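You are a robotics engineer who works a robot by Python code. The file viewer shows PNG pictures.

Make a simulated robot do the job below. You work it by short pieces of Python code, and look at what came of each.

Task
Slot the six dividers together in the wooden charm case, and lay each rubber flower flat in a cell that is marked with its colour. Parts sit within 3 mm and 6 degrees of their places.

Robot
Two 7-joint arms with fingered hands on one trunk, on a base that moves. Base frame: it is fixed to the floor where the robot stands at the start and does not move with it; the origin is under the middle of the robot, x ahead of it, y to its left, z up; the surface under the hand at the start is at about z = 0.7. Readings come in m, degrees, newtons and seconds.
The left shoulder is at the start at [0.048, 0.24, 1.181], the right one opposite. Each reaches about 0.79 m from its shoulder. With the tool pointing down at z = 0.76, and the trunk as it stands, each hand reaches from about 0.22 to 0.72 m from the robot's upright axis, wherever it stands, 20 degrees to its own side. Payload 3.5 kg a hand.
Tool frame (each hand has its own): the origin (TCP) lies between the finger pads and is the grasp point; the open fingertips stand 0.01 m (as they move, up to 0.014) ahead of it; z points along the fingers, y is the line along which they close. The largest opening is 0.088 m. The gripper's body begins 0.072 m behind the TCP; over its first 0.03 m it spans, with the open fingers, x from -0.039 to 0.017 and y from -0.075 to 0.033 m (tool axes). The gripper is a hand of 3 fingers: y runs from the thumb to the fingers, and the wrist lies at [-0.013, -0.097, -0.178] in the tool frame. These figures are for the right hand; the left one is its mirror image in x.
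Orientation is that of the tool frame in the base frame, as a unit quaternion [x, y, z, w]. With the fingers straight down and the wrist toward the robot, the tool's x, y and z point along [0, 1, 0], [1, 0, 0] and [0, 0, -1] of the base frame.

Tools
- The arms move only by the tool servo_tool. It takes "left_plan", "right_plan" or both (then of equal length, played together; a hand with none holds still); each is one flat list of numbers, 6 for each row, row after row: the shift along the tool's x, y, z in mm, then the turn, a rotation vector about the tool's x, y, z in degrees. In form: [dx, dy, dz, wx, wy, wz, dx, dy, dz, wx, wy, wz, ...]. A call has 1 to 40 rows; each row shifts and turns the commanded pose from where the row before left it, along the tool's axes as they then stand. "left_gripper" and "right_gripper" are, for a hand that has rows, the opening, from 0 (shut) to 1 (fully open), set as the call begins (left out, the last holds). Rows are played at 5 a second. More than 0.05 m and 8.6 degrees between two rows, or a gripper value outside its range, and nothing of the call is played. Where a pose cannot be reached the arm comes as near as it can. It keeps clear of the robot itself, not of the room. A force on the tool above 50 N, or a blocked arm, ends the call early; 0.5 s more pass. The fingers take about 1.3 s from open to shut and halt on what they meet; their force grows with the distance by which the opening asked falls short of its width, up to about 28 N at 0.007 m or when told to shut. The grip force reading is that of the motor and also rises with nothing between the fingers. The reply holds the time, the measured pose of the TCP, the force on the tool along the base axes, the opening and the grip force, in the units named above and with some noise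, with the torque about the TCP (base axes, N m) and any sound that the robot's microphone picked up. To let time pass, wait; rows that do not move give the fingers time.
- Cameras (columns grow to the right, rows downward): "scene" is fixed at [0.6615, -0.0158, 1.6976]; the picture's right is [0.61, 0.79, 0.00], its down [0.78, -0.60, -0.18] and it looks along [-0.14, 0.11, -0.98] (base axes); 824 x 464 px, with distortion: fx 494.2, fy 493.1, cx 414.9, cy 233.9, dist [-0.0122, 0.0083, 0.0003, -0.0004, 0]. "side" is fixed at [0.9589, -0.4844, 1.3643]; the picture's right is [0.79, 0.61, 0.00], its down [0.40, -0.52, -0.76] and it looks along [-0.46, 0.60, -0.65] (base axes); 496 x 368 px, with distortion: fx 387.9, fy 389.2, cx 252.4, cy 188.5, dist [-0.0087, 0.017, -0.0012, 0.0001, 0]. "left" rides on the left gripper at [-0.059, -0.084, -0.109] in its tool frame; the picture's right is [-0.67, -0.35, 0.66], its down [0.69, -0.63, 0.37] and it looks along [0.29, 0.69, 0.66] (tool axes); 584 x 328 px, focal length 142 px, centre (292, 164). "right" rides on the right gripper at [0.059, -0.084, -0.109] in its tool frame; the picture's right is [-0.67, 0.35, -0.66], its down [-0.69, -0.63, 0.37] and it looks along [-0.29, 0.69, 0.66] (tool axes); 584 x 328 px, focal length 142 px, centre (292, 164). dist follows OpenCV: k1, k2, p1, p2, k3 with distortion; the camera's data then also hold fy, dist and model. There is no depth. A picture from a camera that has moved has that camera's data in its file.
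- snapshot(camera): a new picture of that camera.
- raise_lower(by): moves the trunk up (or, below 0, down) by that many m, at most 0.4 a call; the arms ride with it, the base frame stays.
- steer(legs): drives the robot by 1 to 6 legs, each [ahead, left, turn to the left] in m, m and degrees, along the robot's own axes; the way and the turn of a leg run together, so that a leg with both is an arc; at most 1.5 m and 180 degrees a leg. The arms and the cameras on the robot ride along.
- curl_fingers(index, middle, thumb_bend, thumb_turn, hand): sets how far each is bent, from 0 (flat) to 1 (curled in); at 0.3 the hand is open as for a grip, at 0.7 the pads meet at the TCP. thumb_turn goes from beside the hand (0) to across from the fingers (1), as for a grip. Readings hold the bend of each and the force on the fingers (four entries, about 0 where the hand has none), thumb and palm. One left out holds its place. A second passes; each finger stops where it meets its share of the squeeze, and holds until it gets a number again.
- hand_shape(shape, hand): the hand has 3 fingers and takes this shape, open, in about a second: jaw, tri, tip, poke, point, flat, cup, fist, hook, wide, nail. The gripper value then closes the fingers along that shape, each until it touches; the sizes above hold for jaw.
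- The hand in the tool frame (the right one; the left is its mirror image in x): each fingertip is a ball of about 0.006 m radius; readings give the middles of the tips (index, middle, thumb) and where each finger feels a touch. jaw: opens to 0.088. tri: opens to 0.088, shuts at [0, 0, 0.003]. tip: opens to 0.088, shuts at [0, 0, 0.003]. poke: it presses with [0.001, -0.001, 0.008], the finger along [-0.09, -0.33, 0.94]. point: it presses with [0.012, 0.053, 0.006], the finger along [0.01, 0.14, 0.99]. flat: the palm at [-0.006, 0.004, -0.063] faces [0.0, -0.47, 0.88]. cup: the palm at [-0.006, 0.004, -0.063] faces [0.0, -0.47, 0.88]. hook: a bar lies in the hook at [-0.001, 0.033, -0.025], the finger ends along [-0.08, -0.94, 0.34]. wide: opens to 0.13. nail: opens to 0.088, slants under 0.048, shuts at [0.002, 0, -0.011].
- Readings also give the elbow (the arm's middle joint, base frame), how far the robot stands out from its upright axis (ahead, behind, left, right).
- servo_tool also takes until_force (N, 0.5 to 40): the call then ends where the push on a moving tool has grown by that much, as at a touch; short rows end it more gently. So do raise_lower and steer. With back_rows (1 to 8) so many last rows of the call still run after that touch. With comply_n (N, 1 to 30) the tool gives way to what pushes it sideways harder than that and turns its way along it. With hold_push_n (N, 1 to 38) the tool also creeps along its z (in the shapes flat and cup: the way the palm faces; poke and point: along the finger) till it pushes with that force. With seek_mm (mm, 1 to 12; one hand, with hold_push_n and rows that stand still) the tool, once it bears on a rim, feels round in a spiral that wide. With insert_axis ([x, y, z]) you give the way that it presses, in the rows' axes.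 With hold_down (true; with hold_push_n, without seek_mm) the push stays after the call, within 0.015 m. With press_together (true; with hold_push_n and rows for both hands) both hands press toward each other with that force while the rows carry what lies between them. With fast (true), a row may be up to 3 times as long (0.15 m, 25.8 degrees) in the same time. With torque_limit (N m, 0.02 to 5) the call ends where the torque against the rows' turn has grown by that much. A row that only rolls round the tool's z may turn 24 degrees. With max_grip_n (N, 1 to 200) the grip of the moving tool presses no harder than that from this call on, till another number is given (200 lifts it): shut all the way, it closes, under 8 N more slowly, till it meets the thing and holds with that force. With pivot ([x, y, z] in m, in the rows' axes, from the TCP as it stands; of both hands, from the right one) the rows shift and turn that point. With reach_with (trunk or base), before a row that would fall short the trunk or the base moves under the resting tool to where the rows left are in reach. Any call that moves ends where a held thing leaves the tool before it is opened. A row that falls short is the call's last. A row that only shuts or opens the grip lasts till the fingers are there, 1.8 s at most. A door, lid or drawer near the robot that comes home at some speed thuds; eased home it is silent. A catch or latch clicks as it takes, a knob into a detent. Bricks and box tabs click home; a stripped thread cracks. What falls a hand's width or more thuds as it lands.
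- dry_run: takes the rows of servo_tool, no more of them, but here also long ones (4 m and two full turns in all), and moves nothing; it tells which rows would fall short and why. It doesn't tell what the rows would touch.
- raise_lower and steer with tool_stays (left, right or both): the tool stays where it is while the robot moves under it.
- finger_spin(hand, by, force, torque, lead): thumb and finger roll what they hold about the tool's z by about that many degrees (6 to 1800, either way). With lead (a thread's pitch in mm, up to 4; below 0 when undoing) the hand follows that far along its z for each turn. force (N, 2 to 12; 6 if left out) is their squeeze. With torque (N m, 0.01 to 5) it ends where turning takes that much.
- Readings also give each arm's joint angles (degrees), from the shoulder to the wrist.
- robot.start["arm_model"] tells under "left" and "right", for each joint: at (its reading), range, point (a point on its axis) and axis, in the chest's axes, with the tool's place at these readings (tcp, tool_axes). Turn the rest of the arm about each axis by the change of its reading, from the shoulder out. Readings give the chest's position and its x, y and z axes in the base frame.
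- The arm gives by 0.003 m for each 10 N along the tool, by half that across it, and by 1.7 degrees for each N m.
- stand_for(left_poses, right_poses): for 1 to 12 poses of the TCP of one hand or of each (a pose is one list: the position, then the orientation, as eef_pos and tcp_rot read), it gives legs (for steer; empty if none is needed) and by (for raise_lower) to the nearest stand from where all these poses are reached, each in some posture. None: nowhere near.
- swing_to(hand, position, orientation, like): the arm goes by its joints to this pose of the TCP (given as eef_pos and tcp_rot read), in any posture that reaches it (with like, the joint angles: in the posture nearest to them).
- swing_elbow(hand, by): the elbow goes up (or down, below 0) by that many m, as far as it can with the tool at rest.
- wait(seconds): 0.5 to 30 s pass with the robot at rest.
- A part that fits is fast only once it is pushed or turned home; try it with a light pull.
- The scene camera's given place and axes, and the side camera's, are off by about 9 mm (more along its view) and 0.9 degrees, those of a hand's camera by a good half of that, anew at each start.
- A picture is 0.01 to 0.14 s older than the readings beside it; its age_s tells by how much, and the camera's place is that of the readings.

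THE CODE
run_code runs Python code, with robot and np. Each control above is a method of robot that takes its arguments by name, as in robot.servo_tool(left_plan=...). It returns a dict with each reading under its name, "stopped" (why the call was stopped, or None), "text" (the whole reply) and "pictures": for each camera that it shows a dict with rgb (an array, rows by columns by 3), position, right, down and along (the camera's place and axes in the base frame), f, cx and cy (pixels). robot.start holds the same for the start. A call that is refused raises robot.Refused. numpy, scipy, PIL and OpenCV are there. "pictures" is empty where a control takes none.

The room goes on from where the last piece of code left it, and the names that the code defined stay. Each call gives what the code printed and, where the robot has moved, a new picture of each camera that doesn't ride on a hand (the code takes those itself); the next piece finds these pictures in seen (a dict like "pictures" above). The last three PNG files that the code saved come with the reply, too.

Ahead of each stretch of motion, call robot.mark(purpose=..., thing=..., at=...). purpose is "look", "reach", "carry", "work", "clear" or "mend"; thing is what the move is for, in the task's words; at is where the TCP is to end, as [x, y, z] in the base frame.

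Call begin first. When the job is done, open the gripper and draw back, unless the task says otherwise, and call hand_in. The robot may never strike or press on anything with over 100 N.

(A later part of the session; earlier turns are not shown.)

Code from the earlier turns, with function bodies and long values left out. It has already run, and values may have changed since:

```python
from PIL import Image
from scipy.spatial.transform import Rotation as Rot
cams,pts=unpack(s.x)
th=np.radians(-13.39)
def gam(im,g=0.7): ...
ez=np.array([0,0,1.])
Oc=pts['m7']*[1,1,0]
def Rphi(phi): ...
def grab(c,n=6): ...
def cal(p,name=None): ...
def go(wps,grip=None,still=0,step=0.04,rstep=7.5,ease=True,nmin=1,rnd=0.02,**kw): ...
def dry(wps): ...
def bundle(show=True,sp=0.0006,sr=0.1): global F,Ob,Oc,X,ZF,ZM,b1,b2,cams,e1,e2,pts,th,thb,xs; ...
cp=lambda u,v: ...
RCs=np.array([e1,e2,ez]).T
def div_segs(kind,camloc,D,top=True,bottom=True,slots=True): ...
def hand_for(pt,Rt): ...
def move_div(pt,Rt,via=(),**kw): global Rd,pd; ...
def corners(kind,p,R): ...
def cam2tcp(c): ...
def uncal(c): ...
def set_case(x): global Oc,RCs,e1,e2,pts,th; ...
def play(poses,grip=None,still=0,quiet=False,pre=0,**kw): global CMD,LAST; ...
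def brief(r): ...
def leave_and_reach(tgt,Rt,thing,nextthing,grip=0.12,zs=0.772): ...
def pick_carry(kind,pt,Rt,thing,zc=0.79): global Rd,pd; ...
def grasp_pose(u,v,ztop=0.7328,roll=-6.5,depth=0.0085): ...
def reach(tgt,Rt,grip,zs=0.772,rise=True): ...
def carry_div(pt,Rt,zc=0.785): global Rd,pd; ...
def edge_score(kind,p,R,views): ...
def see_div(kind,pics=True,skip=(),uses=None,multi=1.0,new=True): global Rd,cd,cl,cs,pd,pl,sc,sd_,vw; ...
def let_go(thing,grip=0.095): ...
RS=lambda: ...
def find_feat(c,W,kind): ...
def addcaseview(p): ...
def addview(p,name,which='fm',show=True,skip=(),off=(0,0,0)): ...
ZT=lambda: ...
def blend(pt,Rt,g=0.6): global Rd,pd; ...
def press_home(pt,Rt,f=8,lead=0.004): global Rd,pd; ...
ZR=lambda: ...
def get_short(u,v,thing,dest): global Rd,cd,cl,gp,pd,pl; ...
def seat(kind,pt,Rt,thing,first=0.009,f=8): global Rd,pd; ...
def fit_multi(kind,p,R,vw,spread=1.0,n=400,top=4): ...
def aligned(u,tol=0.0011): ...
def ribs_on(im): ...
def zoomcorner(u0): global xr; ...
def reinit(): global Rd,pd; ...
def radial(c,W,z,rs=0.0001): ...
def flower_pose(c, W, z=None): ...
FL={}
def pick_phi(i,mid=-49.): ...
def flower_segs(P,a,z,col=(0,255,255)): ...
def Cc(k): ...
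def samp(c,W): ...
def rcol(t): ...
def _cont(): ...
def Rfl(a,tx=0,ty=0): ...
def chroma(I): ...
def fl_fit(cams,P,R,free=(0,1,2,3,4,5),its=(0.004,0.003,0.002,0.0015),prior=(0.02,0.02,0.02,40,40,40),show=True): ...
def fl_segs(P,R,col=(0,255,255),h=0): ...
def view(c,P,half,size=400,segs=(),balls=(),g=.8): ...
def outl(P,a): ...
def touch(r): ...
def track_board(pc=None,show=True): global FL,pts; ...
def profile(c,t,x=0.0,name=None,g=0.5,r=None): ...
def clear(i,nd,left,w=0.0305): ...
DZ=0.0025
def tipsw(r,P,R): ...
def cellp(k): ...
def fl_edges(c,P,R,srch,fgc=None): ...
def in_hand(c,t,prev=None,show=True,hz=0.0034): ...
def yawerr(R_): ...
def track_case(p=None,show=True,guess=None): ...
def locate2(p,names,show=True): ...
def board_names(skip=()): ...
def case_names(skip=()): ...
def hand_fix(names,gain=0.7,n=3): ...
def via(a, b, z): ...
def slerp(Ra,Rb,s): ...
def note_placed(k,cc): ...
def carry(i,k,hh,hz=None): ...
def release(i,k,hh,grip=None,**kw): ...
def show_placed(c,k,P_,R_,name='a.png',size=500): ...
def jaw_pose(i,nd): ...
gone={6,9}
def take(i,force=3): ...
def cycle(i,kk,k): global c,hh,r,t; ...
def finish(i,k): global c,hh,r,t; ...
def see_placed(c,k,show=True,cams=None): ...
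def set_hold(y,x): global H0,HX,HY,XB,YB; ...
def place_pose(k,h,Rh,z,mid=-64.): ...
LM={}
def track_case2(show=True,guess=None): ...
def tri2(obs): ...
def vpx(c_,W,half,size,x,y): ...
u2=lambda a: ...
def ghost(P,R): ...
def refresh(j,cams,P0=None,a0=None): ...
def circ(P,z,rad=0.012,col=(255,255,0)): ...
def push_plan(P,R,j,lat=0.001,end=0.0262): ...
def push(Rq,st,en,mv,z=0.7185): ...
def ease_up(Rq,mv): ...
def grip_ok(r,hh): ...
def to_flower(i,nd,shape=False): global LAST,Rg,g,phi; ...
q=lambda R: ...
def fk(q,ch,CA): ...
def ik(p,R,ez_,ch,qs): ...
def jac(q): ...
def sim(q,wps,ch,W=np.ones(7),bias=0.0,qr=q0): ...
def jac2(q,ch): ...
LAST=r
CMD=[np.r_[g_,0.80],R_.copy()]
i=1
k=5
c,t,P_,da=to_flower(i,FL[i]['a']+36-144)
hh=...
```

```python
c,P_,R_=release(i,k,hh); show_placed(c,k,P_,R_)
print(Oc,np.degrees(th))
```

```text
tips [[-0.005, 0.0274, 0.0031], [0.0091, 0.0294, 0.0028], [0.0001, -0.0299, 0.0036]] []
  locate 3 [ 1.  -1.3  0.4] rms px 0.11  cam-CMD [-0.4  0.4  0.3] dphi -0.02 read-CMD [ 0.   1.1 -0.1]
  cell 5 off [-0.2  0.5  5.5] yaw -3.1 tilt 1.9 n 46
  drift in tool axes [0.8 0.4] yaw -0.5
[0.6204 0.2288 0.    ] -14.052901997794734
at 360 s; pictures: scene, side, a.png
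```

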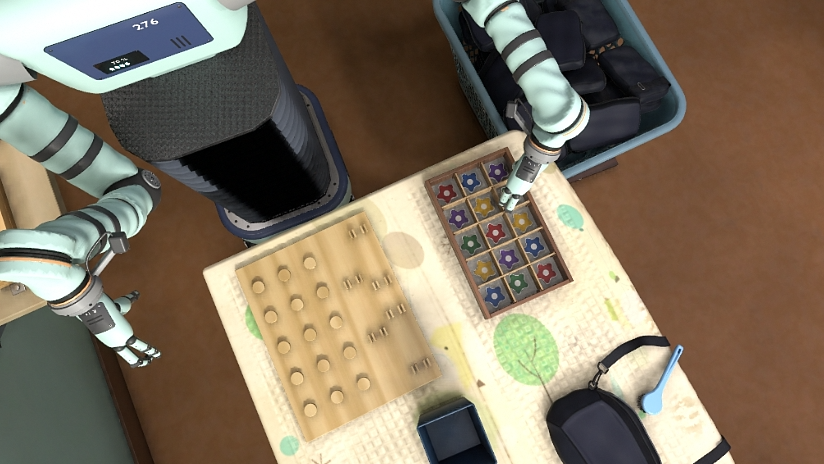

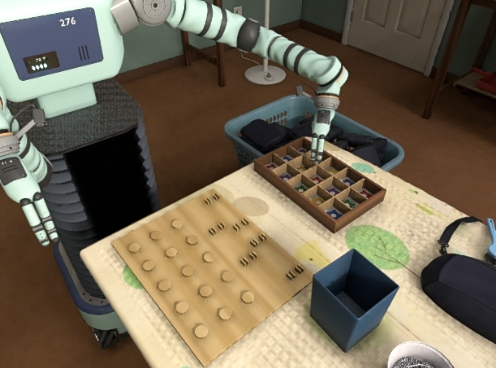

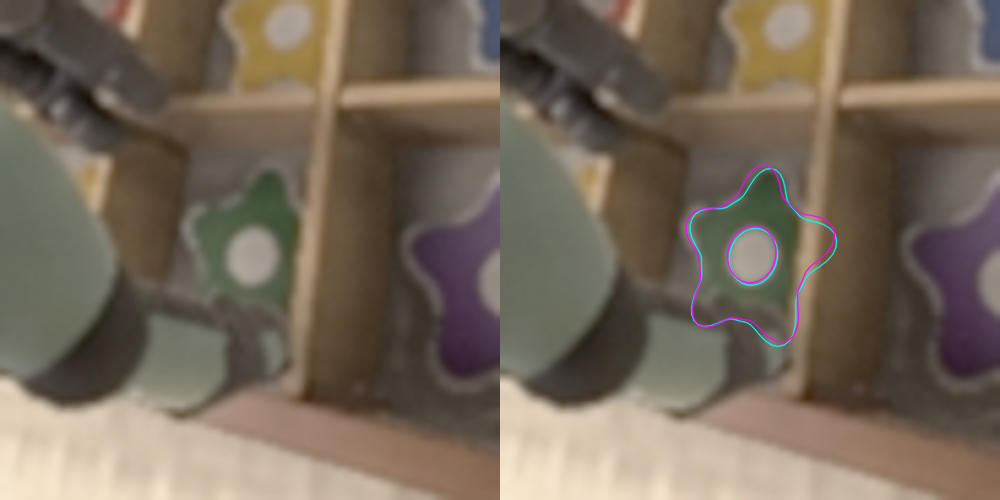

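```python
def Rlean(ph,toward,lean,f=np.array([-0.01,0.14,0.99])):
    # tool turned so that the finger (f, tool axes) leans 'lean' degrees from straight down, its tip toward 'toward'
    R=Rphi(ph); a=R@(f/np.linalg.norm(f)); b=np.r_[np.sin(np.radians(lean))*u2(toward),-np.cos(np.radians(lean))]
    v=np.cross(a,b); return Rot.from_rotvec(v/np.linalg.norm(v)*np.arccos(a@b)).as_matrix()@R
BALL=np.array([-0.012,0.052,0.0]); thd=np.degrees(th)
Rn_=Rlean(-50,225+thd,12); W=cellp(1)+RCs@np.array([-0.016,-0.016,0]); W[2]=0.756
tg=W-Rn_@BALL; print(tg,Rn_[:,2])
robot.mark(purpose='mend',thing='blue flower',at=list(map(float,tg-[0,0,0.043])))
print(dry([(np.r_[CMD[0][:2],0.768],CMD[1]),(tg+[0,0,0.01],Rn_),(tg-[0,0,0.045],Rn_)]).split('left fingertips')[0])
r=go([(np.r_[CMD[0][:2],0.772],CMD[1]),(tg+[0,0,0.006],Rn_)],step=0.03,rnd=0.015)
r=robot.hand_shape(shape='point',hand='left'); LAST=r; touch(r); print(r['left_bend'],r['left_joint angles'])
cc=track_case2(); c,t=hand_fix(case_names(),n=6)
ps=grab('side',8); cs=cal(ps)
Image.fromarray(np.hstack([view(c,t[0]+t[1]@np.array([0,0.02,-0.01]),0.075,600,balls=tipsw(r,*t),g=0.55),view(cs,t[0]+t[1]@np.array([0,0.02,-0.02]),0.08,600,balls=tipsw(r,*t))])).save('a.png')
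```

```text
[0.4684 0.2931 0.7623] [-0.257   0.0091 -0.9664]
every row is in reach

t 361.4 stop  | p [0.4688 0.2931 0.7671] phi -52.82 m-c [ 0.4  0.  -1.2] [-0.01  0.02 -0.15] | F [-0.1, -0.6, -0.5] w 0.0452 g 0.0 ff [0.0, 0.0, 0.0, 0.0, 0.0, 0.0] elbz 1.0213
   >> stops so far: 1
tips [[-0.0116, 0.0541, -0.001], [0.0081, -0.0062, -0.043], [-0.0145, 0.0343, -0.0177]] []
[0.28, 0.96, 0.71, 0.48] [-10.3, 75.9, 7.8, 99.6, 121.2, -72.6, -16.8]
case 14 shift [ 0.01 -0.  ] -0.006 rms mm 0.02
  cell 5 off [-0.5  0.3  5.9] yaw -3.3 tilt 1.7 n 94
  locate 3 [2.  0.3 1. ] rms px 0.05  cam-CMD [ 1.7 -0.2 -0.1] dphi -0.22 read-CMD [ 0.3  0.  -1.2]
at 363 s; pictures: scene, side, a.png
```

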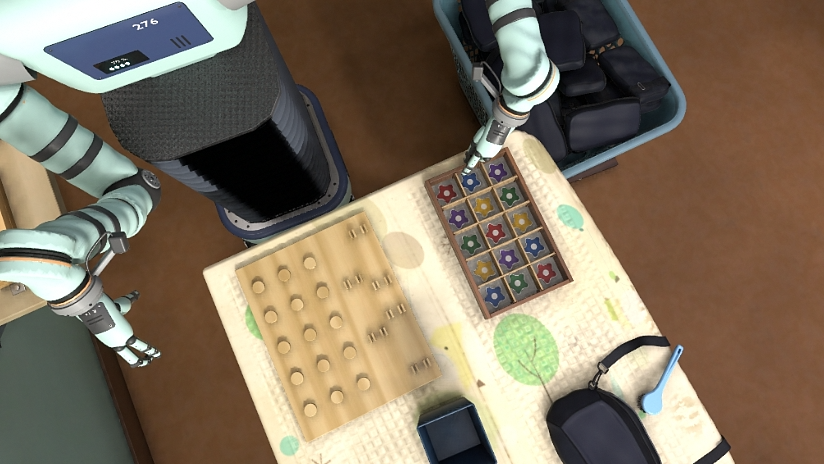

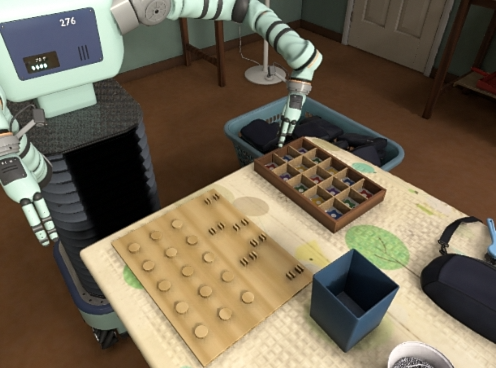

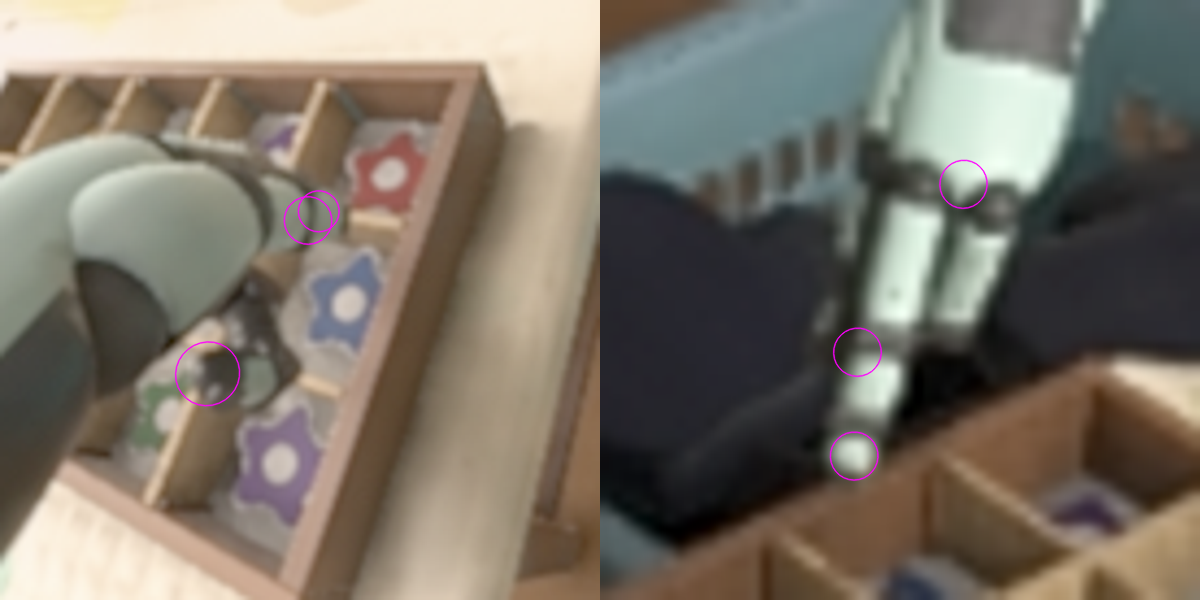

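```python
Wl=t[0]+t[1]@np.array([0,0.02,-0.01]); Ws=t[0]+t[1]@np.array([0,0.02,-0.02])
K=tri2([(c,vpx(c,Wl,0.075,600,275,345)),(cs,vpx(cs,Ws,0.08,600,355,335))]); print('middle knuckle',t[1].T@(K+DZ*ez-t[0]))
r=robot.curl_fingers(thumb_bend=0.0,thumb_turn=0.15,hand='left'); LAST=r; touch(r); print(r['left_bend'])
c,t=hand_fix(case_names(),n=6); ps=grab('side',8); cs=cal(ps); cc=cal(grab('scene',4))
Wl=t[0]+t[1]@np.array([0,0.02,-0.01]); Ws=t[0]+t[1]@np.array([0,0.02,-0.02])
Image.fromarray(np.hstack([view(c,Wl,0.075,600,balls=tipsw(r,*t),g=0.55),view(cs,Ws,0.08,600,balls=tipsw(r,*t))])).save('a.png')
Image.fromarray(view(cc,Ws,0.08,600,balls=tipsw(r,*t))).save('b.png')
```

```text
middle knuckle [ 0.0128  0.0167 -0.0126]
tips [[-0.0107, 0.0538, 0.0005], [0.0076, -0.0069, -0.0467], [-0.0192, 0.0176, -0.0112]] []
[0.29, 0.99, 0.98, 0.84]
  locate 2 [2.2 0.2 0.8] rms px 0.06  cam-CMD [ 0.6 -0.1 -0.2] dphi -0.23 read-CMD [-0.9  0.2 -1.2]
at 364 s; pictures: scene, side, a.png, b.png
```

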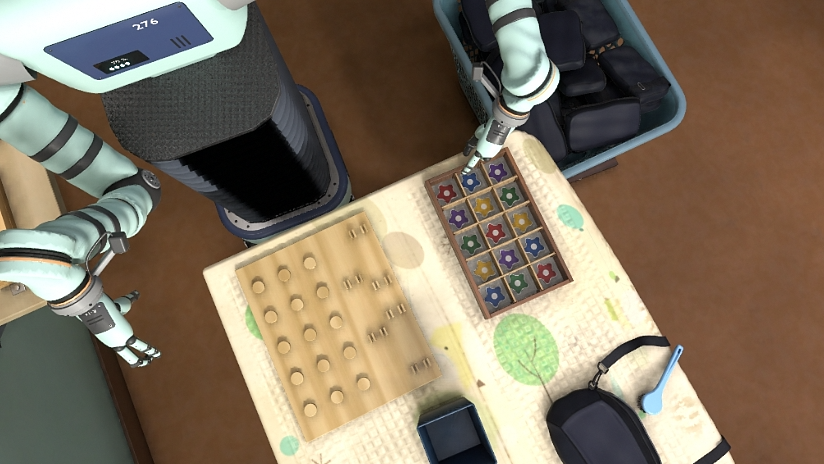

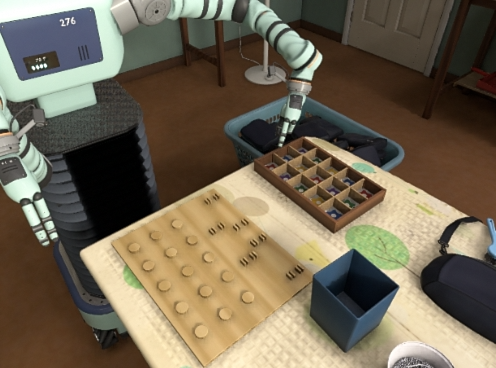

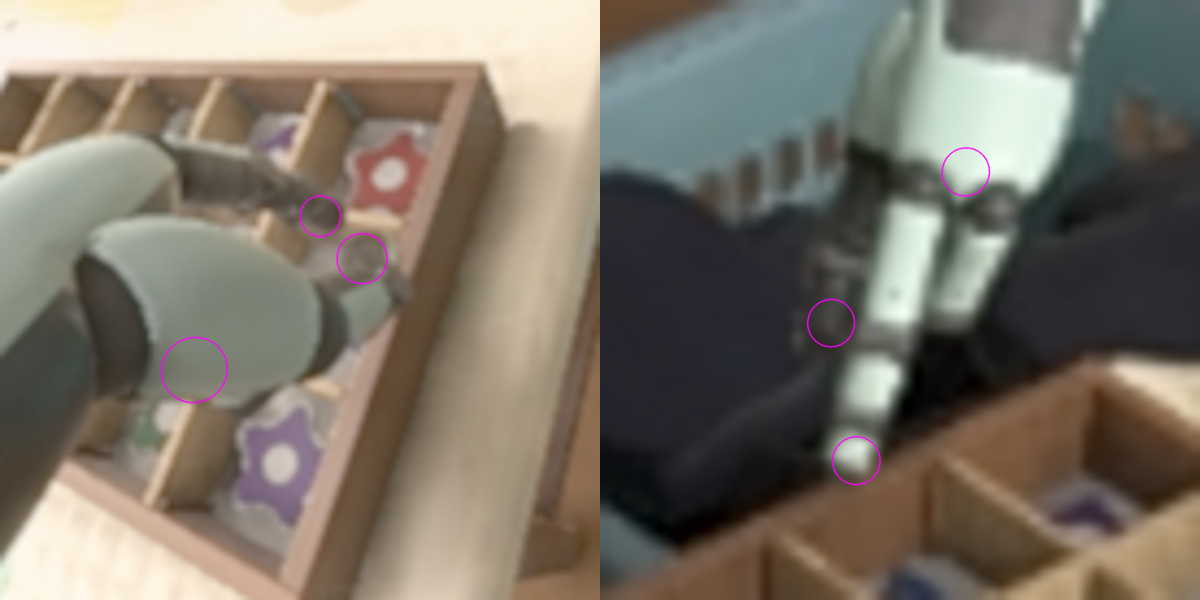

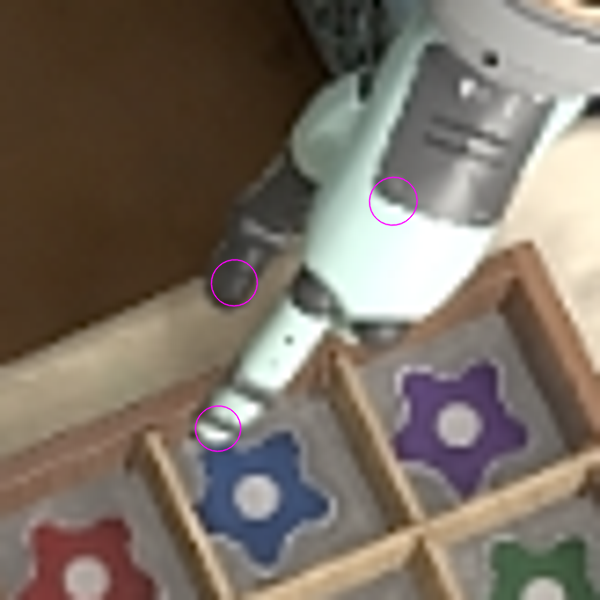

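```python
print(LAST['text'][:900])
r=robot.wait(seconds=0.5); LAST=r; touch(r); print(r['left_bend'],r['left_shape'],r['left_grip_force'],r['left_finger forces'])
```

```text
time: 364.3
left_eef_pos: [0.4687, 0.2931, 0.7671]
left_tcp_rot: [0.937, 0.323, -0.122, -0.047]
left_ft_force: [-0.7, 0.0, -0.3]
left_mean force: [-0.06, 0.1, 0.04]
left_torque: [0.02, 0.02, 0.0]
left_width: 0.022
left_grip_force: 0.1
left_shape: fingers
left_bend: [0.29, 0.99, 0.98, 0.84]
left_finger forces: [0.1, 0.1, 0.0, 0.1, 0.1, 0.0]
left_fingertips: [[-0.0107, 0.0538, 0.0005], [0.0076, -0.0069, -0.0467], [-0.0192, 0.0176, -0.0112]]
left_joint angles: [-10.3, 75.9, 7.8, 99.6, 121.2, -72.7, -16.8]
left_elbow: [0.1911, 0.4449, 1.0213]
right_eef_pos: [0.4097, -0.3469, 0.9041]
right_tcp_rot: [0.797, 0.604, -0.007, -0.009]
right_ft_force: [0.2, -0.1, -0.2]
right_mean force: [0.04, -0.28, 0.07]
right_torque: [-0.04, 0.04, -0.02]
right_width: 0.0879
right_grip_force: 0.0
right_shape: jaw
right_bend: [0.3, 0.3, 0.3, 0.97]
right_finger forces: [0.1, 0.0, 0.1, 0.1, 0.0, 0.1]
right_fingertips
tips [[-0.0107, 0.0538, 0.0005], [0.0076, -0.0069, -0.0467], [-0.0214, 0.0121, -0.0062]] []
[0.29, 0.99, 0.95, 0.83] fingers 0.1 [0.0, 0.0, 0.0, 0.0, 0.1, 0.1]
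at 365 s; pictures: scene, side
```

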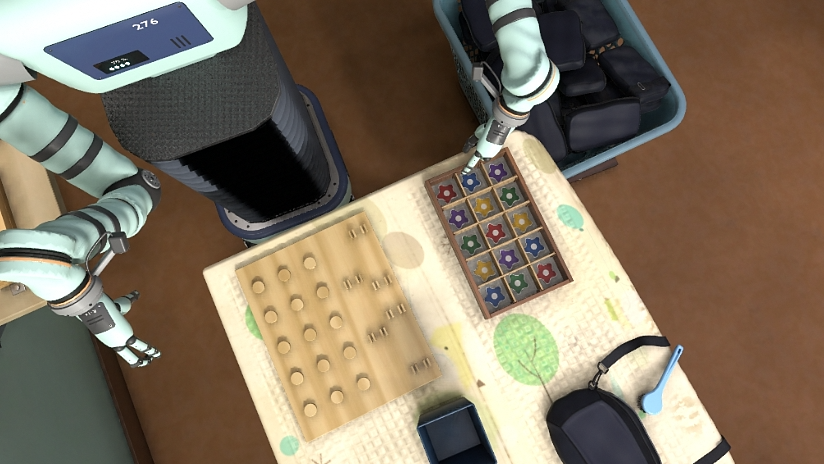

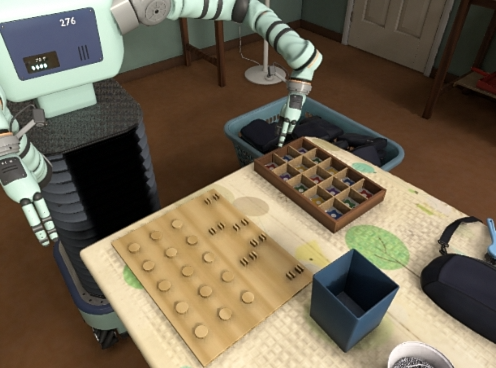

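```python
r=play([],still=1,max_grip_n=200,quiet=True)
r=robot.curl_fingers(index=0.47,middle=0.0,thumb_bend=0.0,thumb_turn=0.0,hand='left'); LAST=r; touch(r); print(r['left_bend'])
c,t=hand_fix(case_names(),n=6); ps=grab('side',8); cs=cal(ps); cc=cal(grab('scene',4))
Wl=t[0]+t[1]@np.array([0,0.03,-0.02]); Ws=Wl
Image.fromarray(np.hstack([view(c,Wl,0.1,600,balls=tipsw(r,*t),g=0.55),view(cs,Ws,0.08,600,balls=tipsw(r,*t))])).save('a.png')
Image.fromarray(view(cc,Ws,0.08,600,balls=tipsw(r,*t))).save('b.png')
```

```text
tips [[-0.0052, 0.032, 0.003], [0.009, 0.0148, -0.0105], [-0.0765, -0.0534, -0.0441]] []
[0.47, 0.72, 0.0, 0.31]
  locate 2 [2.1 0.4 1. ] rms px 0.05  cam-CMD [0.1 0.  0.1] dphi -0.22 read-CMD [-1.3  0.2 -1.1]
at 367 s; pictures: scene, side, a.png, b.png
```

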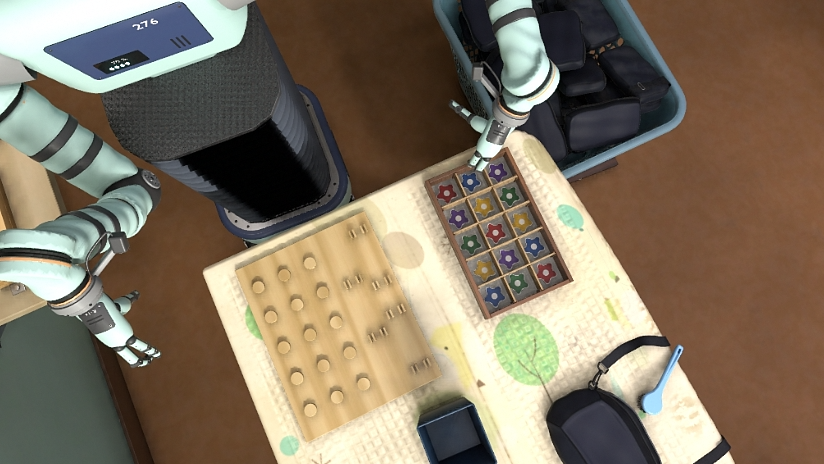

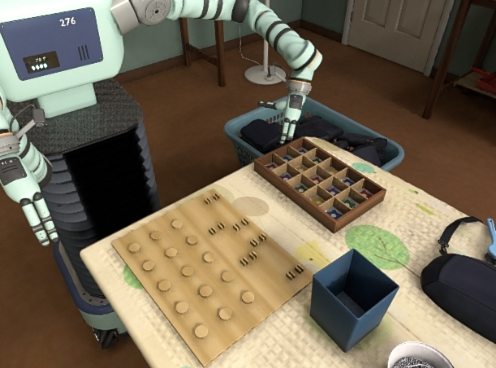

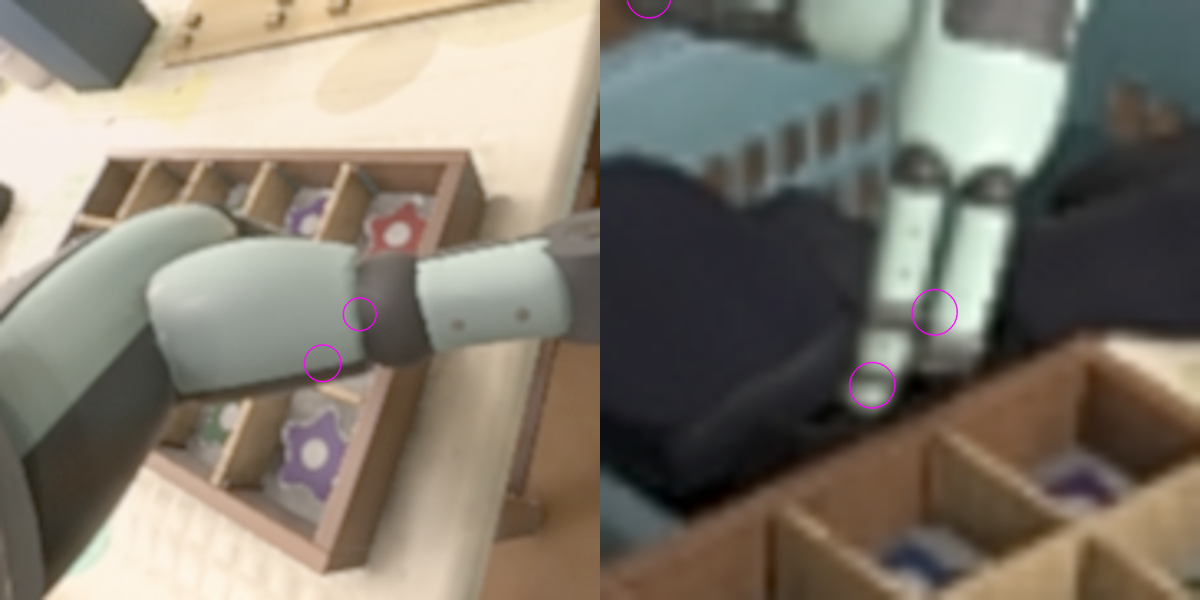

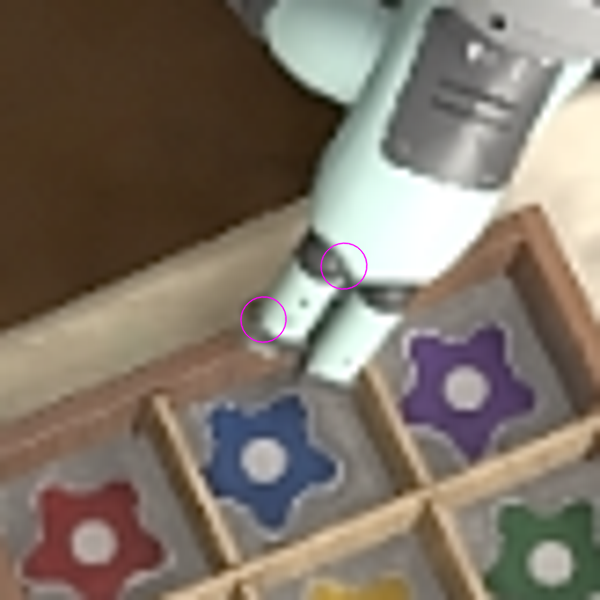

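```python
r=robot.wait(seconds=1.0); LAST=r; touch(r); print(r['left_bend'],r['left_finger forces'])
ps=grab('side',8); cs=cal(ps); cc=cal(grab('scene',4)); p=grab('left',4)
Image.fromarray(np.hstack([view(cc,Ws,0.12,600,balls=tipsw(r,*t)),view(cs,Ws,0.12,600,balls=tipsw(r,*t))])).save('a.png')
Image.fromarray(gam(p['rgb'],0.7)).resize((584*2,328*2),Image.BICUBIC).save('c.png')
```

```text
tips [[-0.0052, 0.032, 0.003], [0.0095, 0.0605, -0.0061], [-0.0905, -0.0382, -0.0743]] []
[0.47, 0.23, 0.02, 0.03] [0.0, 0.1, 0.0, 0.0, 0.1, 0.0]
at 368 s; pictures: scene, side, a.png, c.png
```

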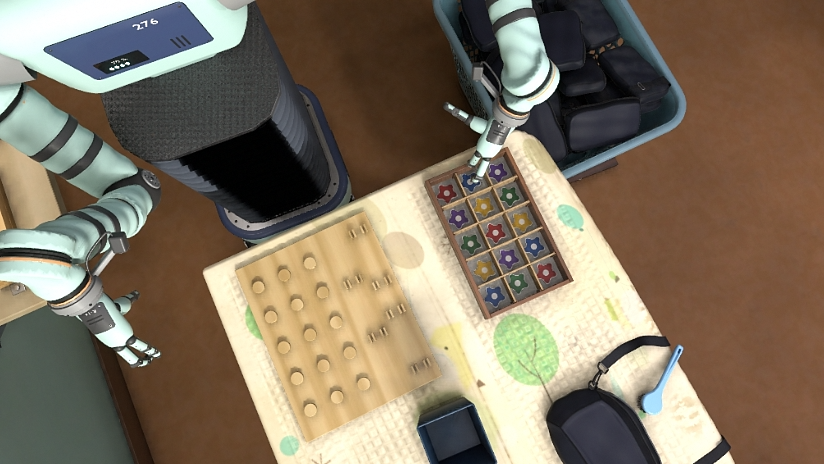

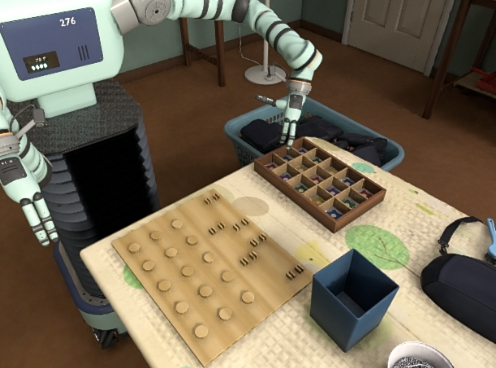

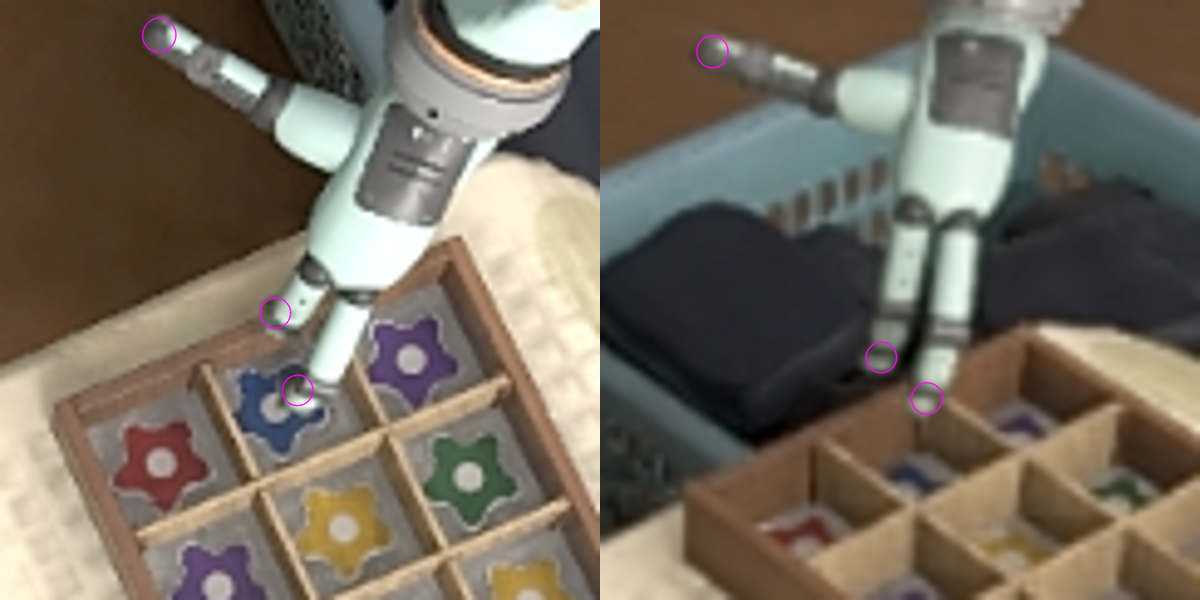

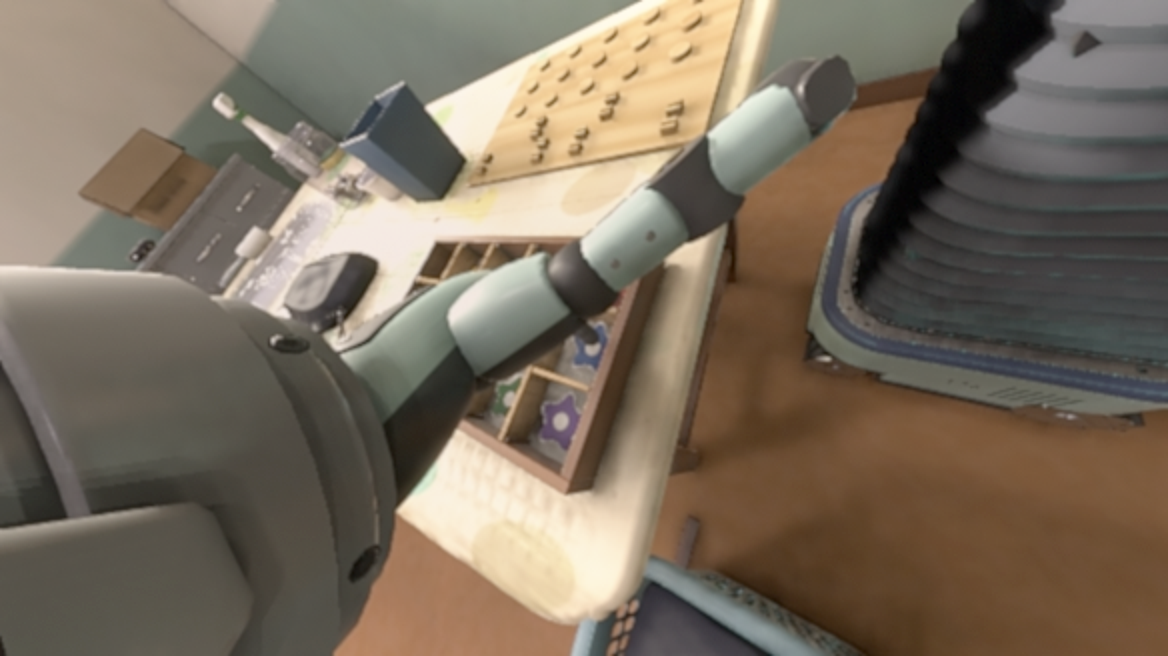

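```python
for nm,a_,b_ in (('MCP',(316,272),(912,212)),('PIP',(292,320),(897,312)),('tip',(276,314),(882,358))):
    K=tri2([(cc,vpx(cc,Ws,0.12,600,*a_)),(cs,vpx(cs,Ws,0.12,600,b_[0]-600,b_[1]))]); print(nm,np.round(t[1].T@(K+DZ*ez-t[0])*1e3,1))
Image.fromarray(np.hstack([view(cc,t[0]+t[1]@np.array([0,0.04,-0.015]),0.045,600,balls=tipsw(r,*t)),view(cs,t[0]+t[1]@np.array([0,0.04,-0.015]),0.045,600,balls=tipsw(r,*t))])).save('a.png')
ch=np.array(r['chest position']); CA=np.array(r['chest axes']).T; qc=np.radians(r['left_joint angles'])
FD=np.array([0,-0.36,0.93]); BALL=np.array([-0.0052,0.032,0.003])
NUD={1:(-50,225,(-0.018,-0.018)),9:(-32,45,(0.021,0.0207)),13:(-32,225,(-0.020,-0.020))}
prev=qc
for k_,(ph_,tw,uv) in NUD.items():
    R_=Rlean(ph_,tw+thd,8,FD); W=cellp(k_)+RCs@np.r_[uv,0]; W[2]=0.7125; tg=W-R_@BALL
    hts={n:round(float((R_@(np.array(v)-BALL))[2])*1e3) for n,v in dict(mid=(.0095,.089,-.016),thumb=(-.0905,-.038,-.074),cam=(-.059,-.084,-.109),heel=(0,-.075,-.102),wrist=(.013,-.097,-.178)).items()}
    q_,el,sm=sim(prev,[(tg+[0,0,0.045],R_),(tg,R_)],ch); prev=q_
    print(k_,hts,np.round(np.degrees(q_)).astype(int),np.round(el,3),round(sm,3),dry([(tg+[0,0,0.045],R_),(tg,R_)]).split('left fingertips')[0])
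```

```text
MCP [-11.   26.  -66.7]
PIP [ -6.3  38.3 -27.5]
tip [-5.  32.3  2.9]
1 {'mid': 35, 'thumb': 60, 'cam': 73, 'heel': 62, 'wrist': 123} [-13  45  18  94 122 -62 -49] [0.113 0.391 0.896] 0.073 every row is in reach

9 {'mid': 43, 'thumb': 30, 'cam': 46, 'heel': 51, 'wrist': 112} [ 17  39   4  79  80 -36 -36] [0.245 0.318 0.858] 0.043 every row is in reach

13 {'mid': 33, 'thumb': 63, 'cam': 78, 'heel': 67, 'wrist': 131} [ 25  43   3  67  91 -49 -26] [0.287 0.316 0.881] 0.042 every row is in reach
at 368 s; pictures: scene, side, a.png
```

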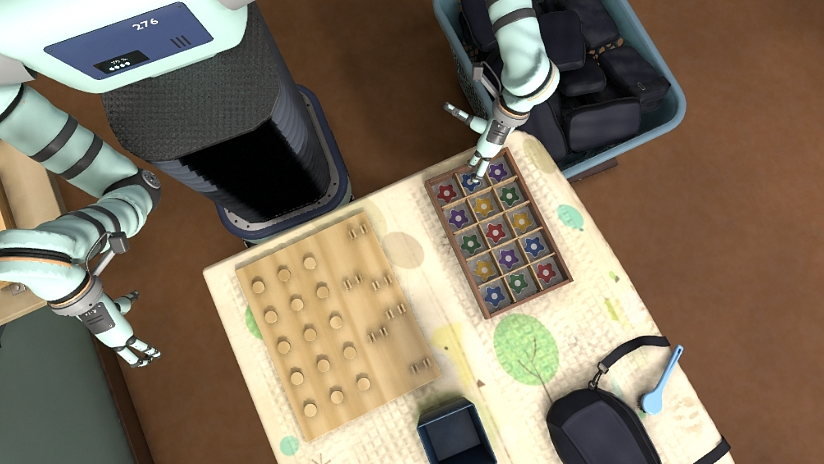

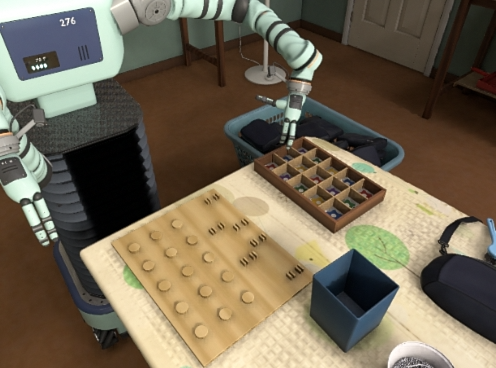

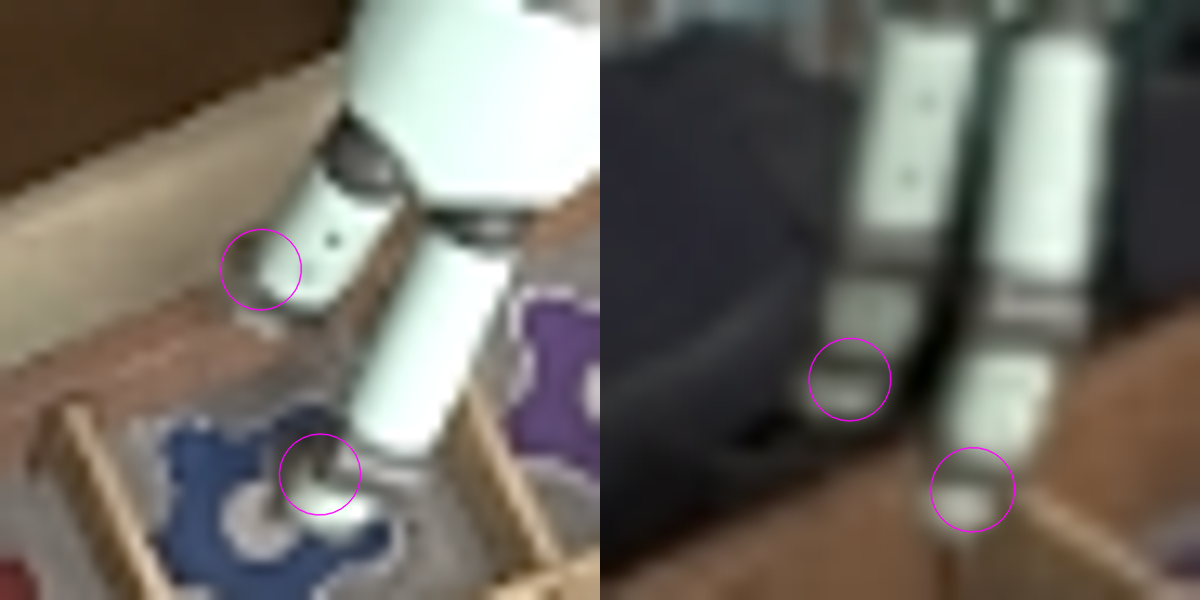

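```python
r=robot.curl_fingers(index=0.66,hand='left'); LAST=r; touch(r); print(r['left_bend'])
c,t=hand_fix(case_names(),n=6); ps=grab('side',10); cs=cal(ps); cc=cal(grab('scene',6))
tb=np.array(r['left_fingertips'][0]); T=lambda v:t[0]+t[1]@np.array(v)-DZ*ez
Wv=T([0,0.02,-0.02]); segs=[(T(tb),T(tb-0.04*np.array([0,-np.sin(a),np.cos(a)])),col) for a,col in ((0,(255,255,0)),(np.radians(15),(0,255,255)),(np.radians(30),(255,0,0)))]
Image.fromarray(np.hstack([view(c,Wv,0.045,400,segs,balls=tipsw(r,*t),g=0.55),view(cc,Wv,0.06,400,segs,balls=tipsw(r,*t)),view(cs,Wv,0.06,400,segs,balls=tipsw(r,*t))])).save('a.png')
Image.fromarray(view(c,Wv,0.045,800,segs,balls=tipsw(r,*t),g=0.55)).save('b.png')
```

```text
tips [[-0.0049, 0.0102, 0.0044], [0.0085, 0.0849, -0.0128], [-0.0902, -0.0382, -0.0747]] []
[0.66, 0.04, 0.03, 0.0]
  locate 1 [2.4 0.2 0.6] rms px 0.03  cam-CMD [ 0.4 -0.  -0.3] dphi -0.21 read-CMD [-1.4  0.2 -1. ]
at 369 s; pictures: scene, side, a.png, b.png
```

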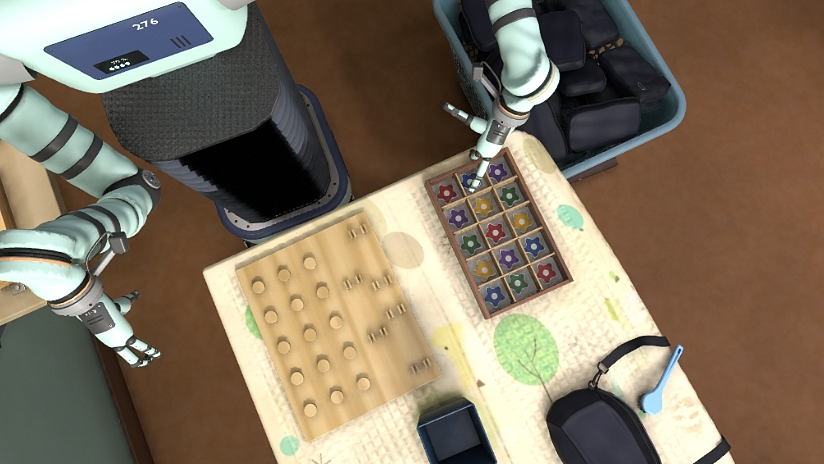

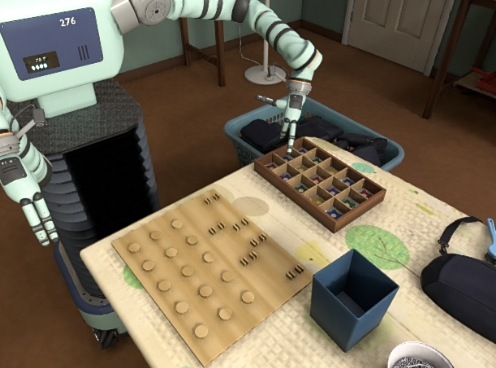

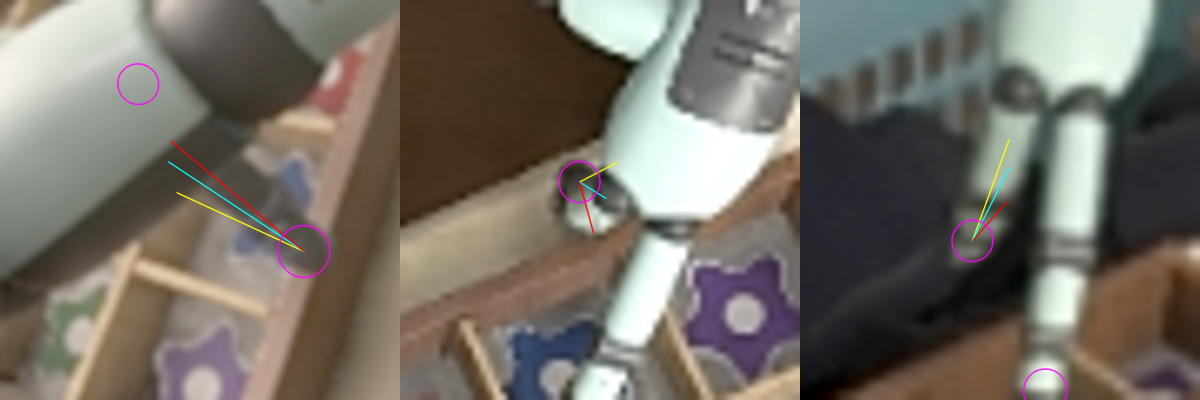

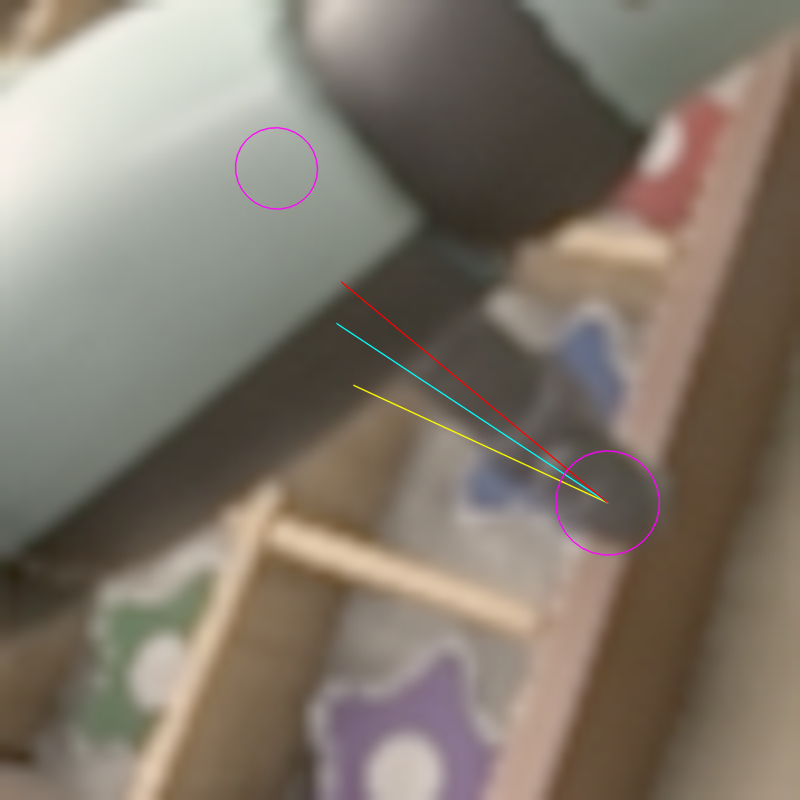

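```python
BALL=np.array([-0.0049,0.0102,0.0044]); FD=np.array([0.06,-0.48,0.875])
def ball(): return CMD[0]+CMD[1]@BALL
def Cb(k,uv,z): W=cellp(k)+RCs@np.r_[uv,0]; W[2]=z; return W
def heights(R_): return {n:round(float((R_@(np.array(v)-BALL))[2])*1e3) for n,v in dict(mid=(.0085,.085,-.013),thumb=(-.0905,-.038,-.074),cam=(-.059,-.084,-.109),heel=(0,-.075,-.102),wrist=(.013,-.097,-.178)).items()}
k=1; Rn_=Rlean(-45,225+thd,9,FD); uv=np.array([-0.0195,-0.0196]); print(heights(Rn_),LM[1])
tg=Cb(k,uv,0.750)-Rn_@BALL
print(dry([(tg,Rn_),(tg-[0,0,0.038],Rn_)]).split('left fingertips')[0])
robot.mark(purpose='mend',thing='blue flower',at=list(map(float,tg-[0,0,0.0365])))
r=go([(tg+[0,0,0.008],Rn_),(tg,Rn_)],step=0.02,rnd=0.005); touch(r); print(r['left_joint angles'])
c,t=hand_fix(case_names(),n=6); ps=grab('side',8); cs=cal(ps); cc=cal(grab('scene',5))
def cellbox(k):
    q=[Cb(k,(a*.027,b*.027),ZT()) for a,b in ((1,1),(1,-1),(-1,-1),(-1,1),(1,1))]; return [(q[j],q[j+1],(255,255,0)) for j in range(4)]
def look(k,name='a.png'):
    Wv=cellp(k)+0.02*ez; b=[(t[0]+t[1]@np.array(LAST['left_fingertips'][0])-DZ*ez,0.005)]
    Image.fromarray(np.hstack([view(c,Wv,0.07,400,cellbox(k),balls=b,g=0.55),view(cc,Wv,0.07,400,cellbox(k),balls=b),view(cs,Wv,0.07,400,cellbox(k),balls=b)])).save(name)
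look(k); print(RCs.T@(t[0]+t[1]@BALL-cellp(k)))
```

```text
{'mid': 45, 'thumb': 66, 'cam': 70, 'heel': 55, 'wrist': 110} [-0.0025 -0.0035]
every row is in reach

t 371.0 stop  | p [0.4792 0.2513 0.7488] phi -37.25 m-c [-2.1 -1.9  0.4] [ 0.06 -0.01  0.11] | F [0.4, -0.2, 0.4] w 0.1103 g 0.0 ff [0.0, 0.1, 0.0, 0.1, 0.0, 0.1] elbz 0.8981
   >> stops so far: 1
tips [[-0.0049, 0.0102, 0.0044], [0.0091, 0.0884, -0.0159], [-0.0902, -0.0382, -0.0747]] []
[-16.3, 43.6, 21.6, 101.4, 122.6, -57.0, -42.0]
  no landmarks
  cam-CMD [-2.3 -1.   0.9] dphi 0.04 read-CMD [-2.1 -1.9  0.4]
[-0.0215 -0.0211  0.048 ]
at 371 s; pictures: scene, side, a.png
```

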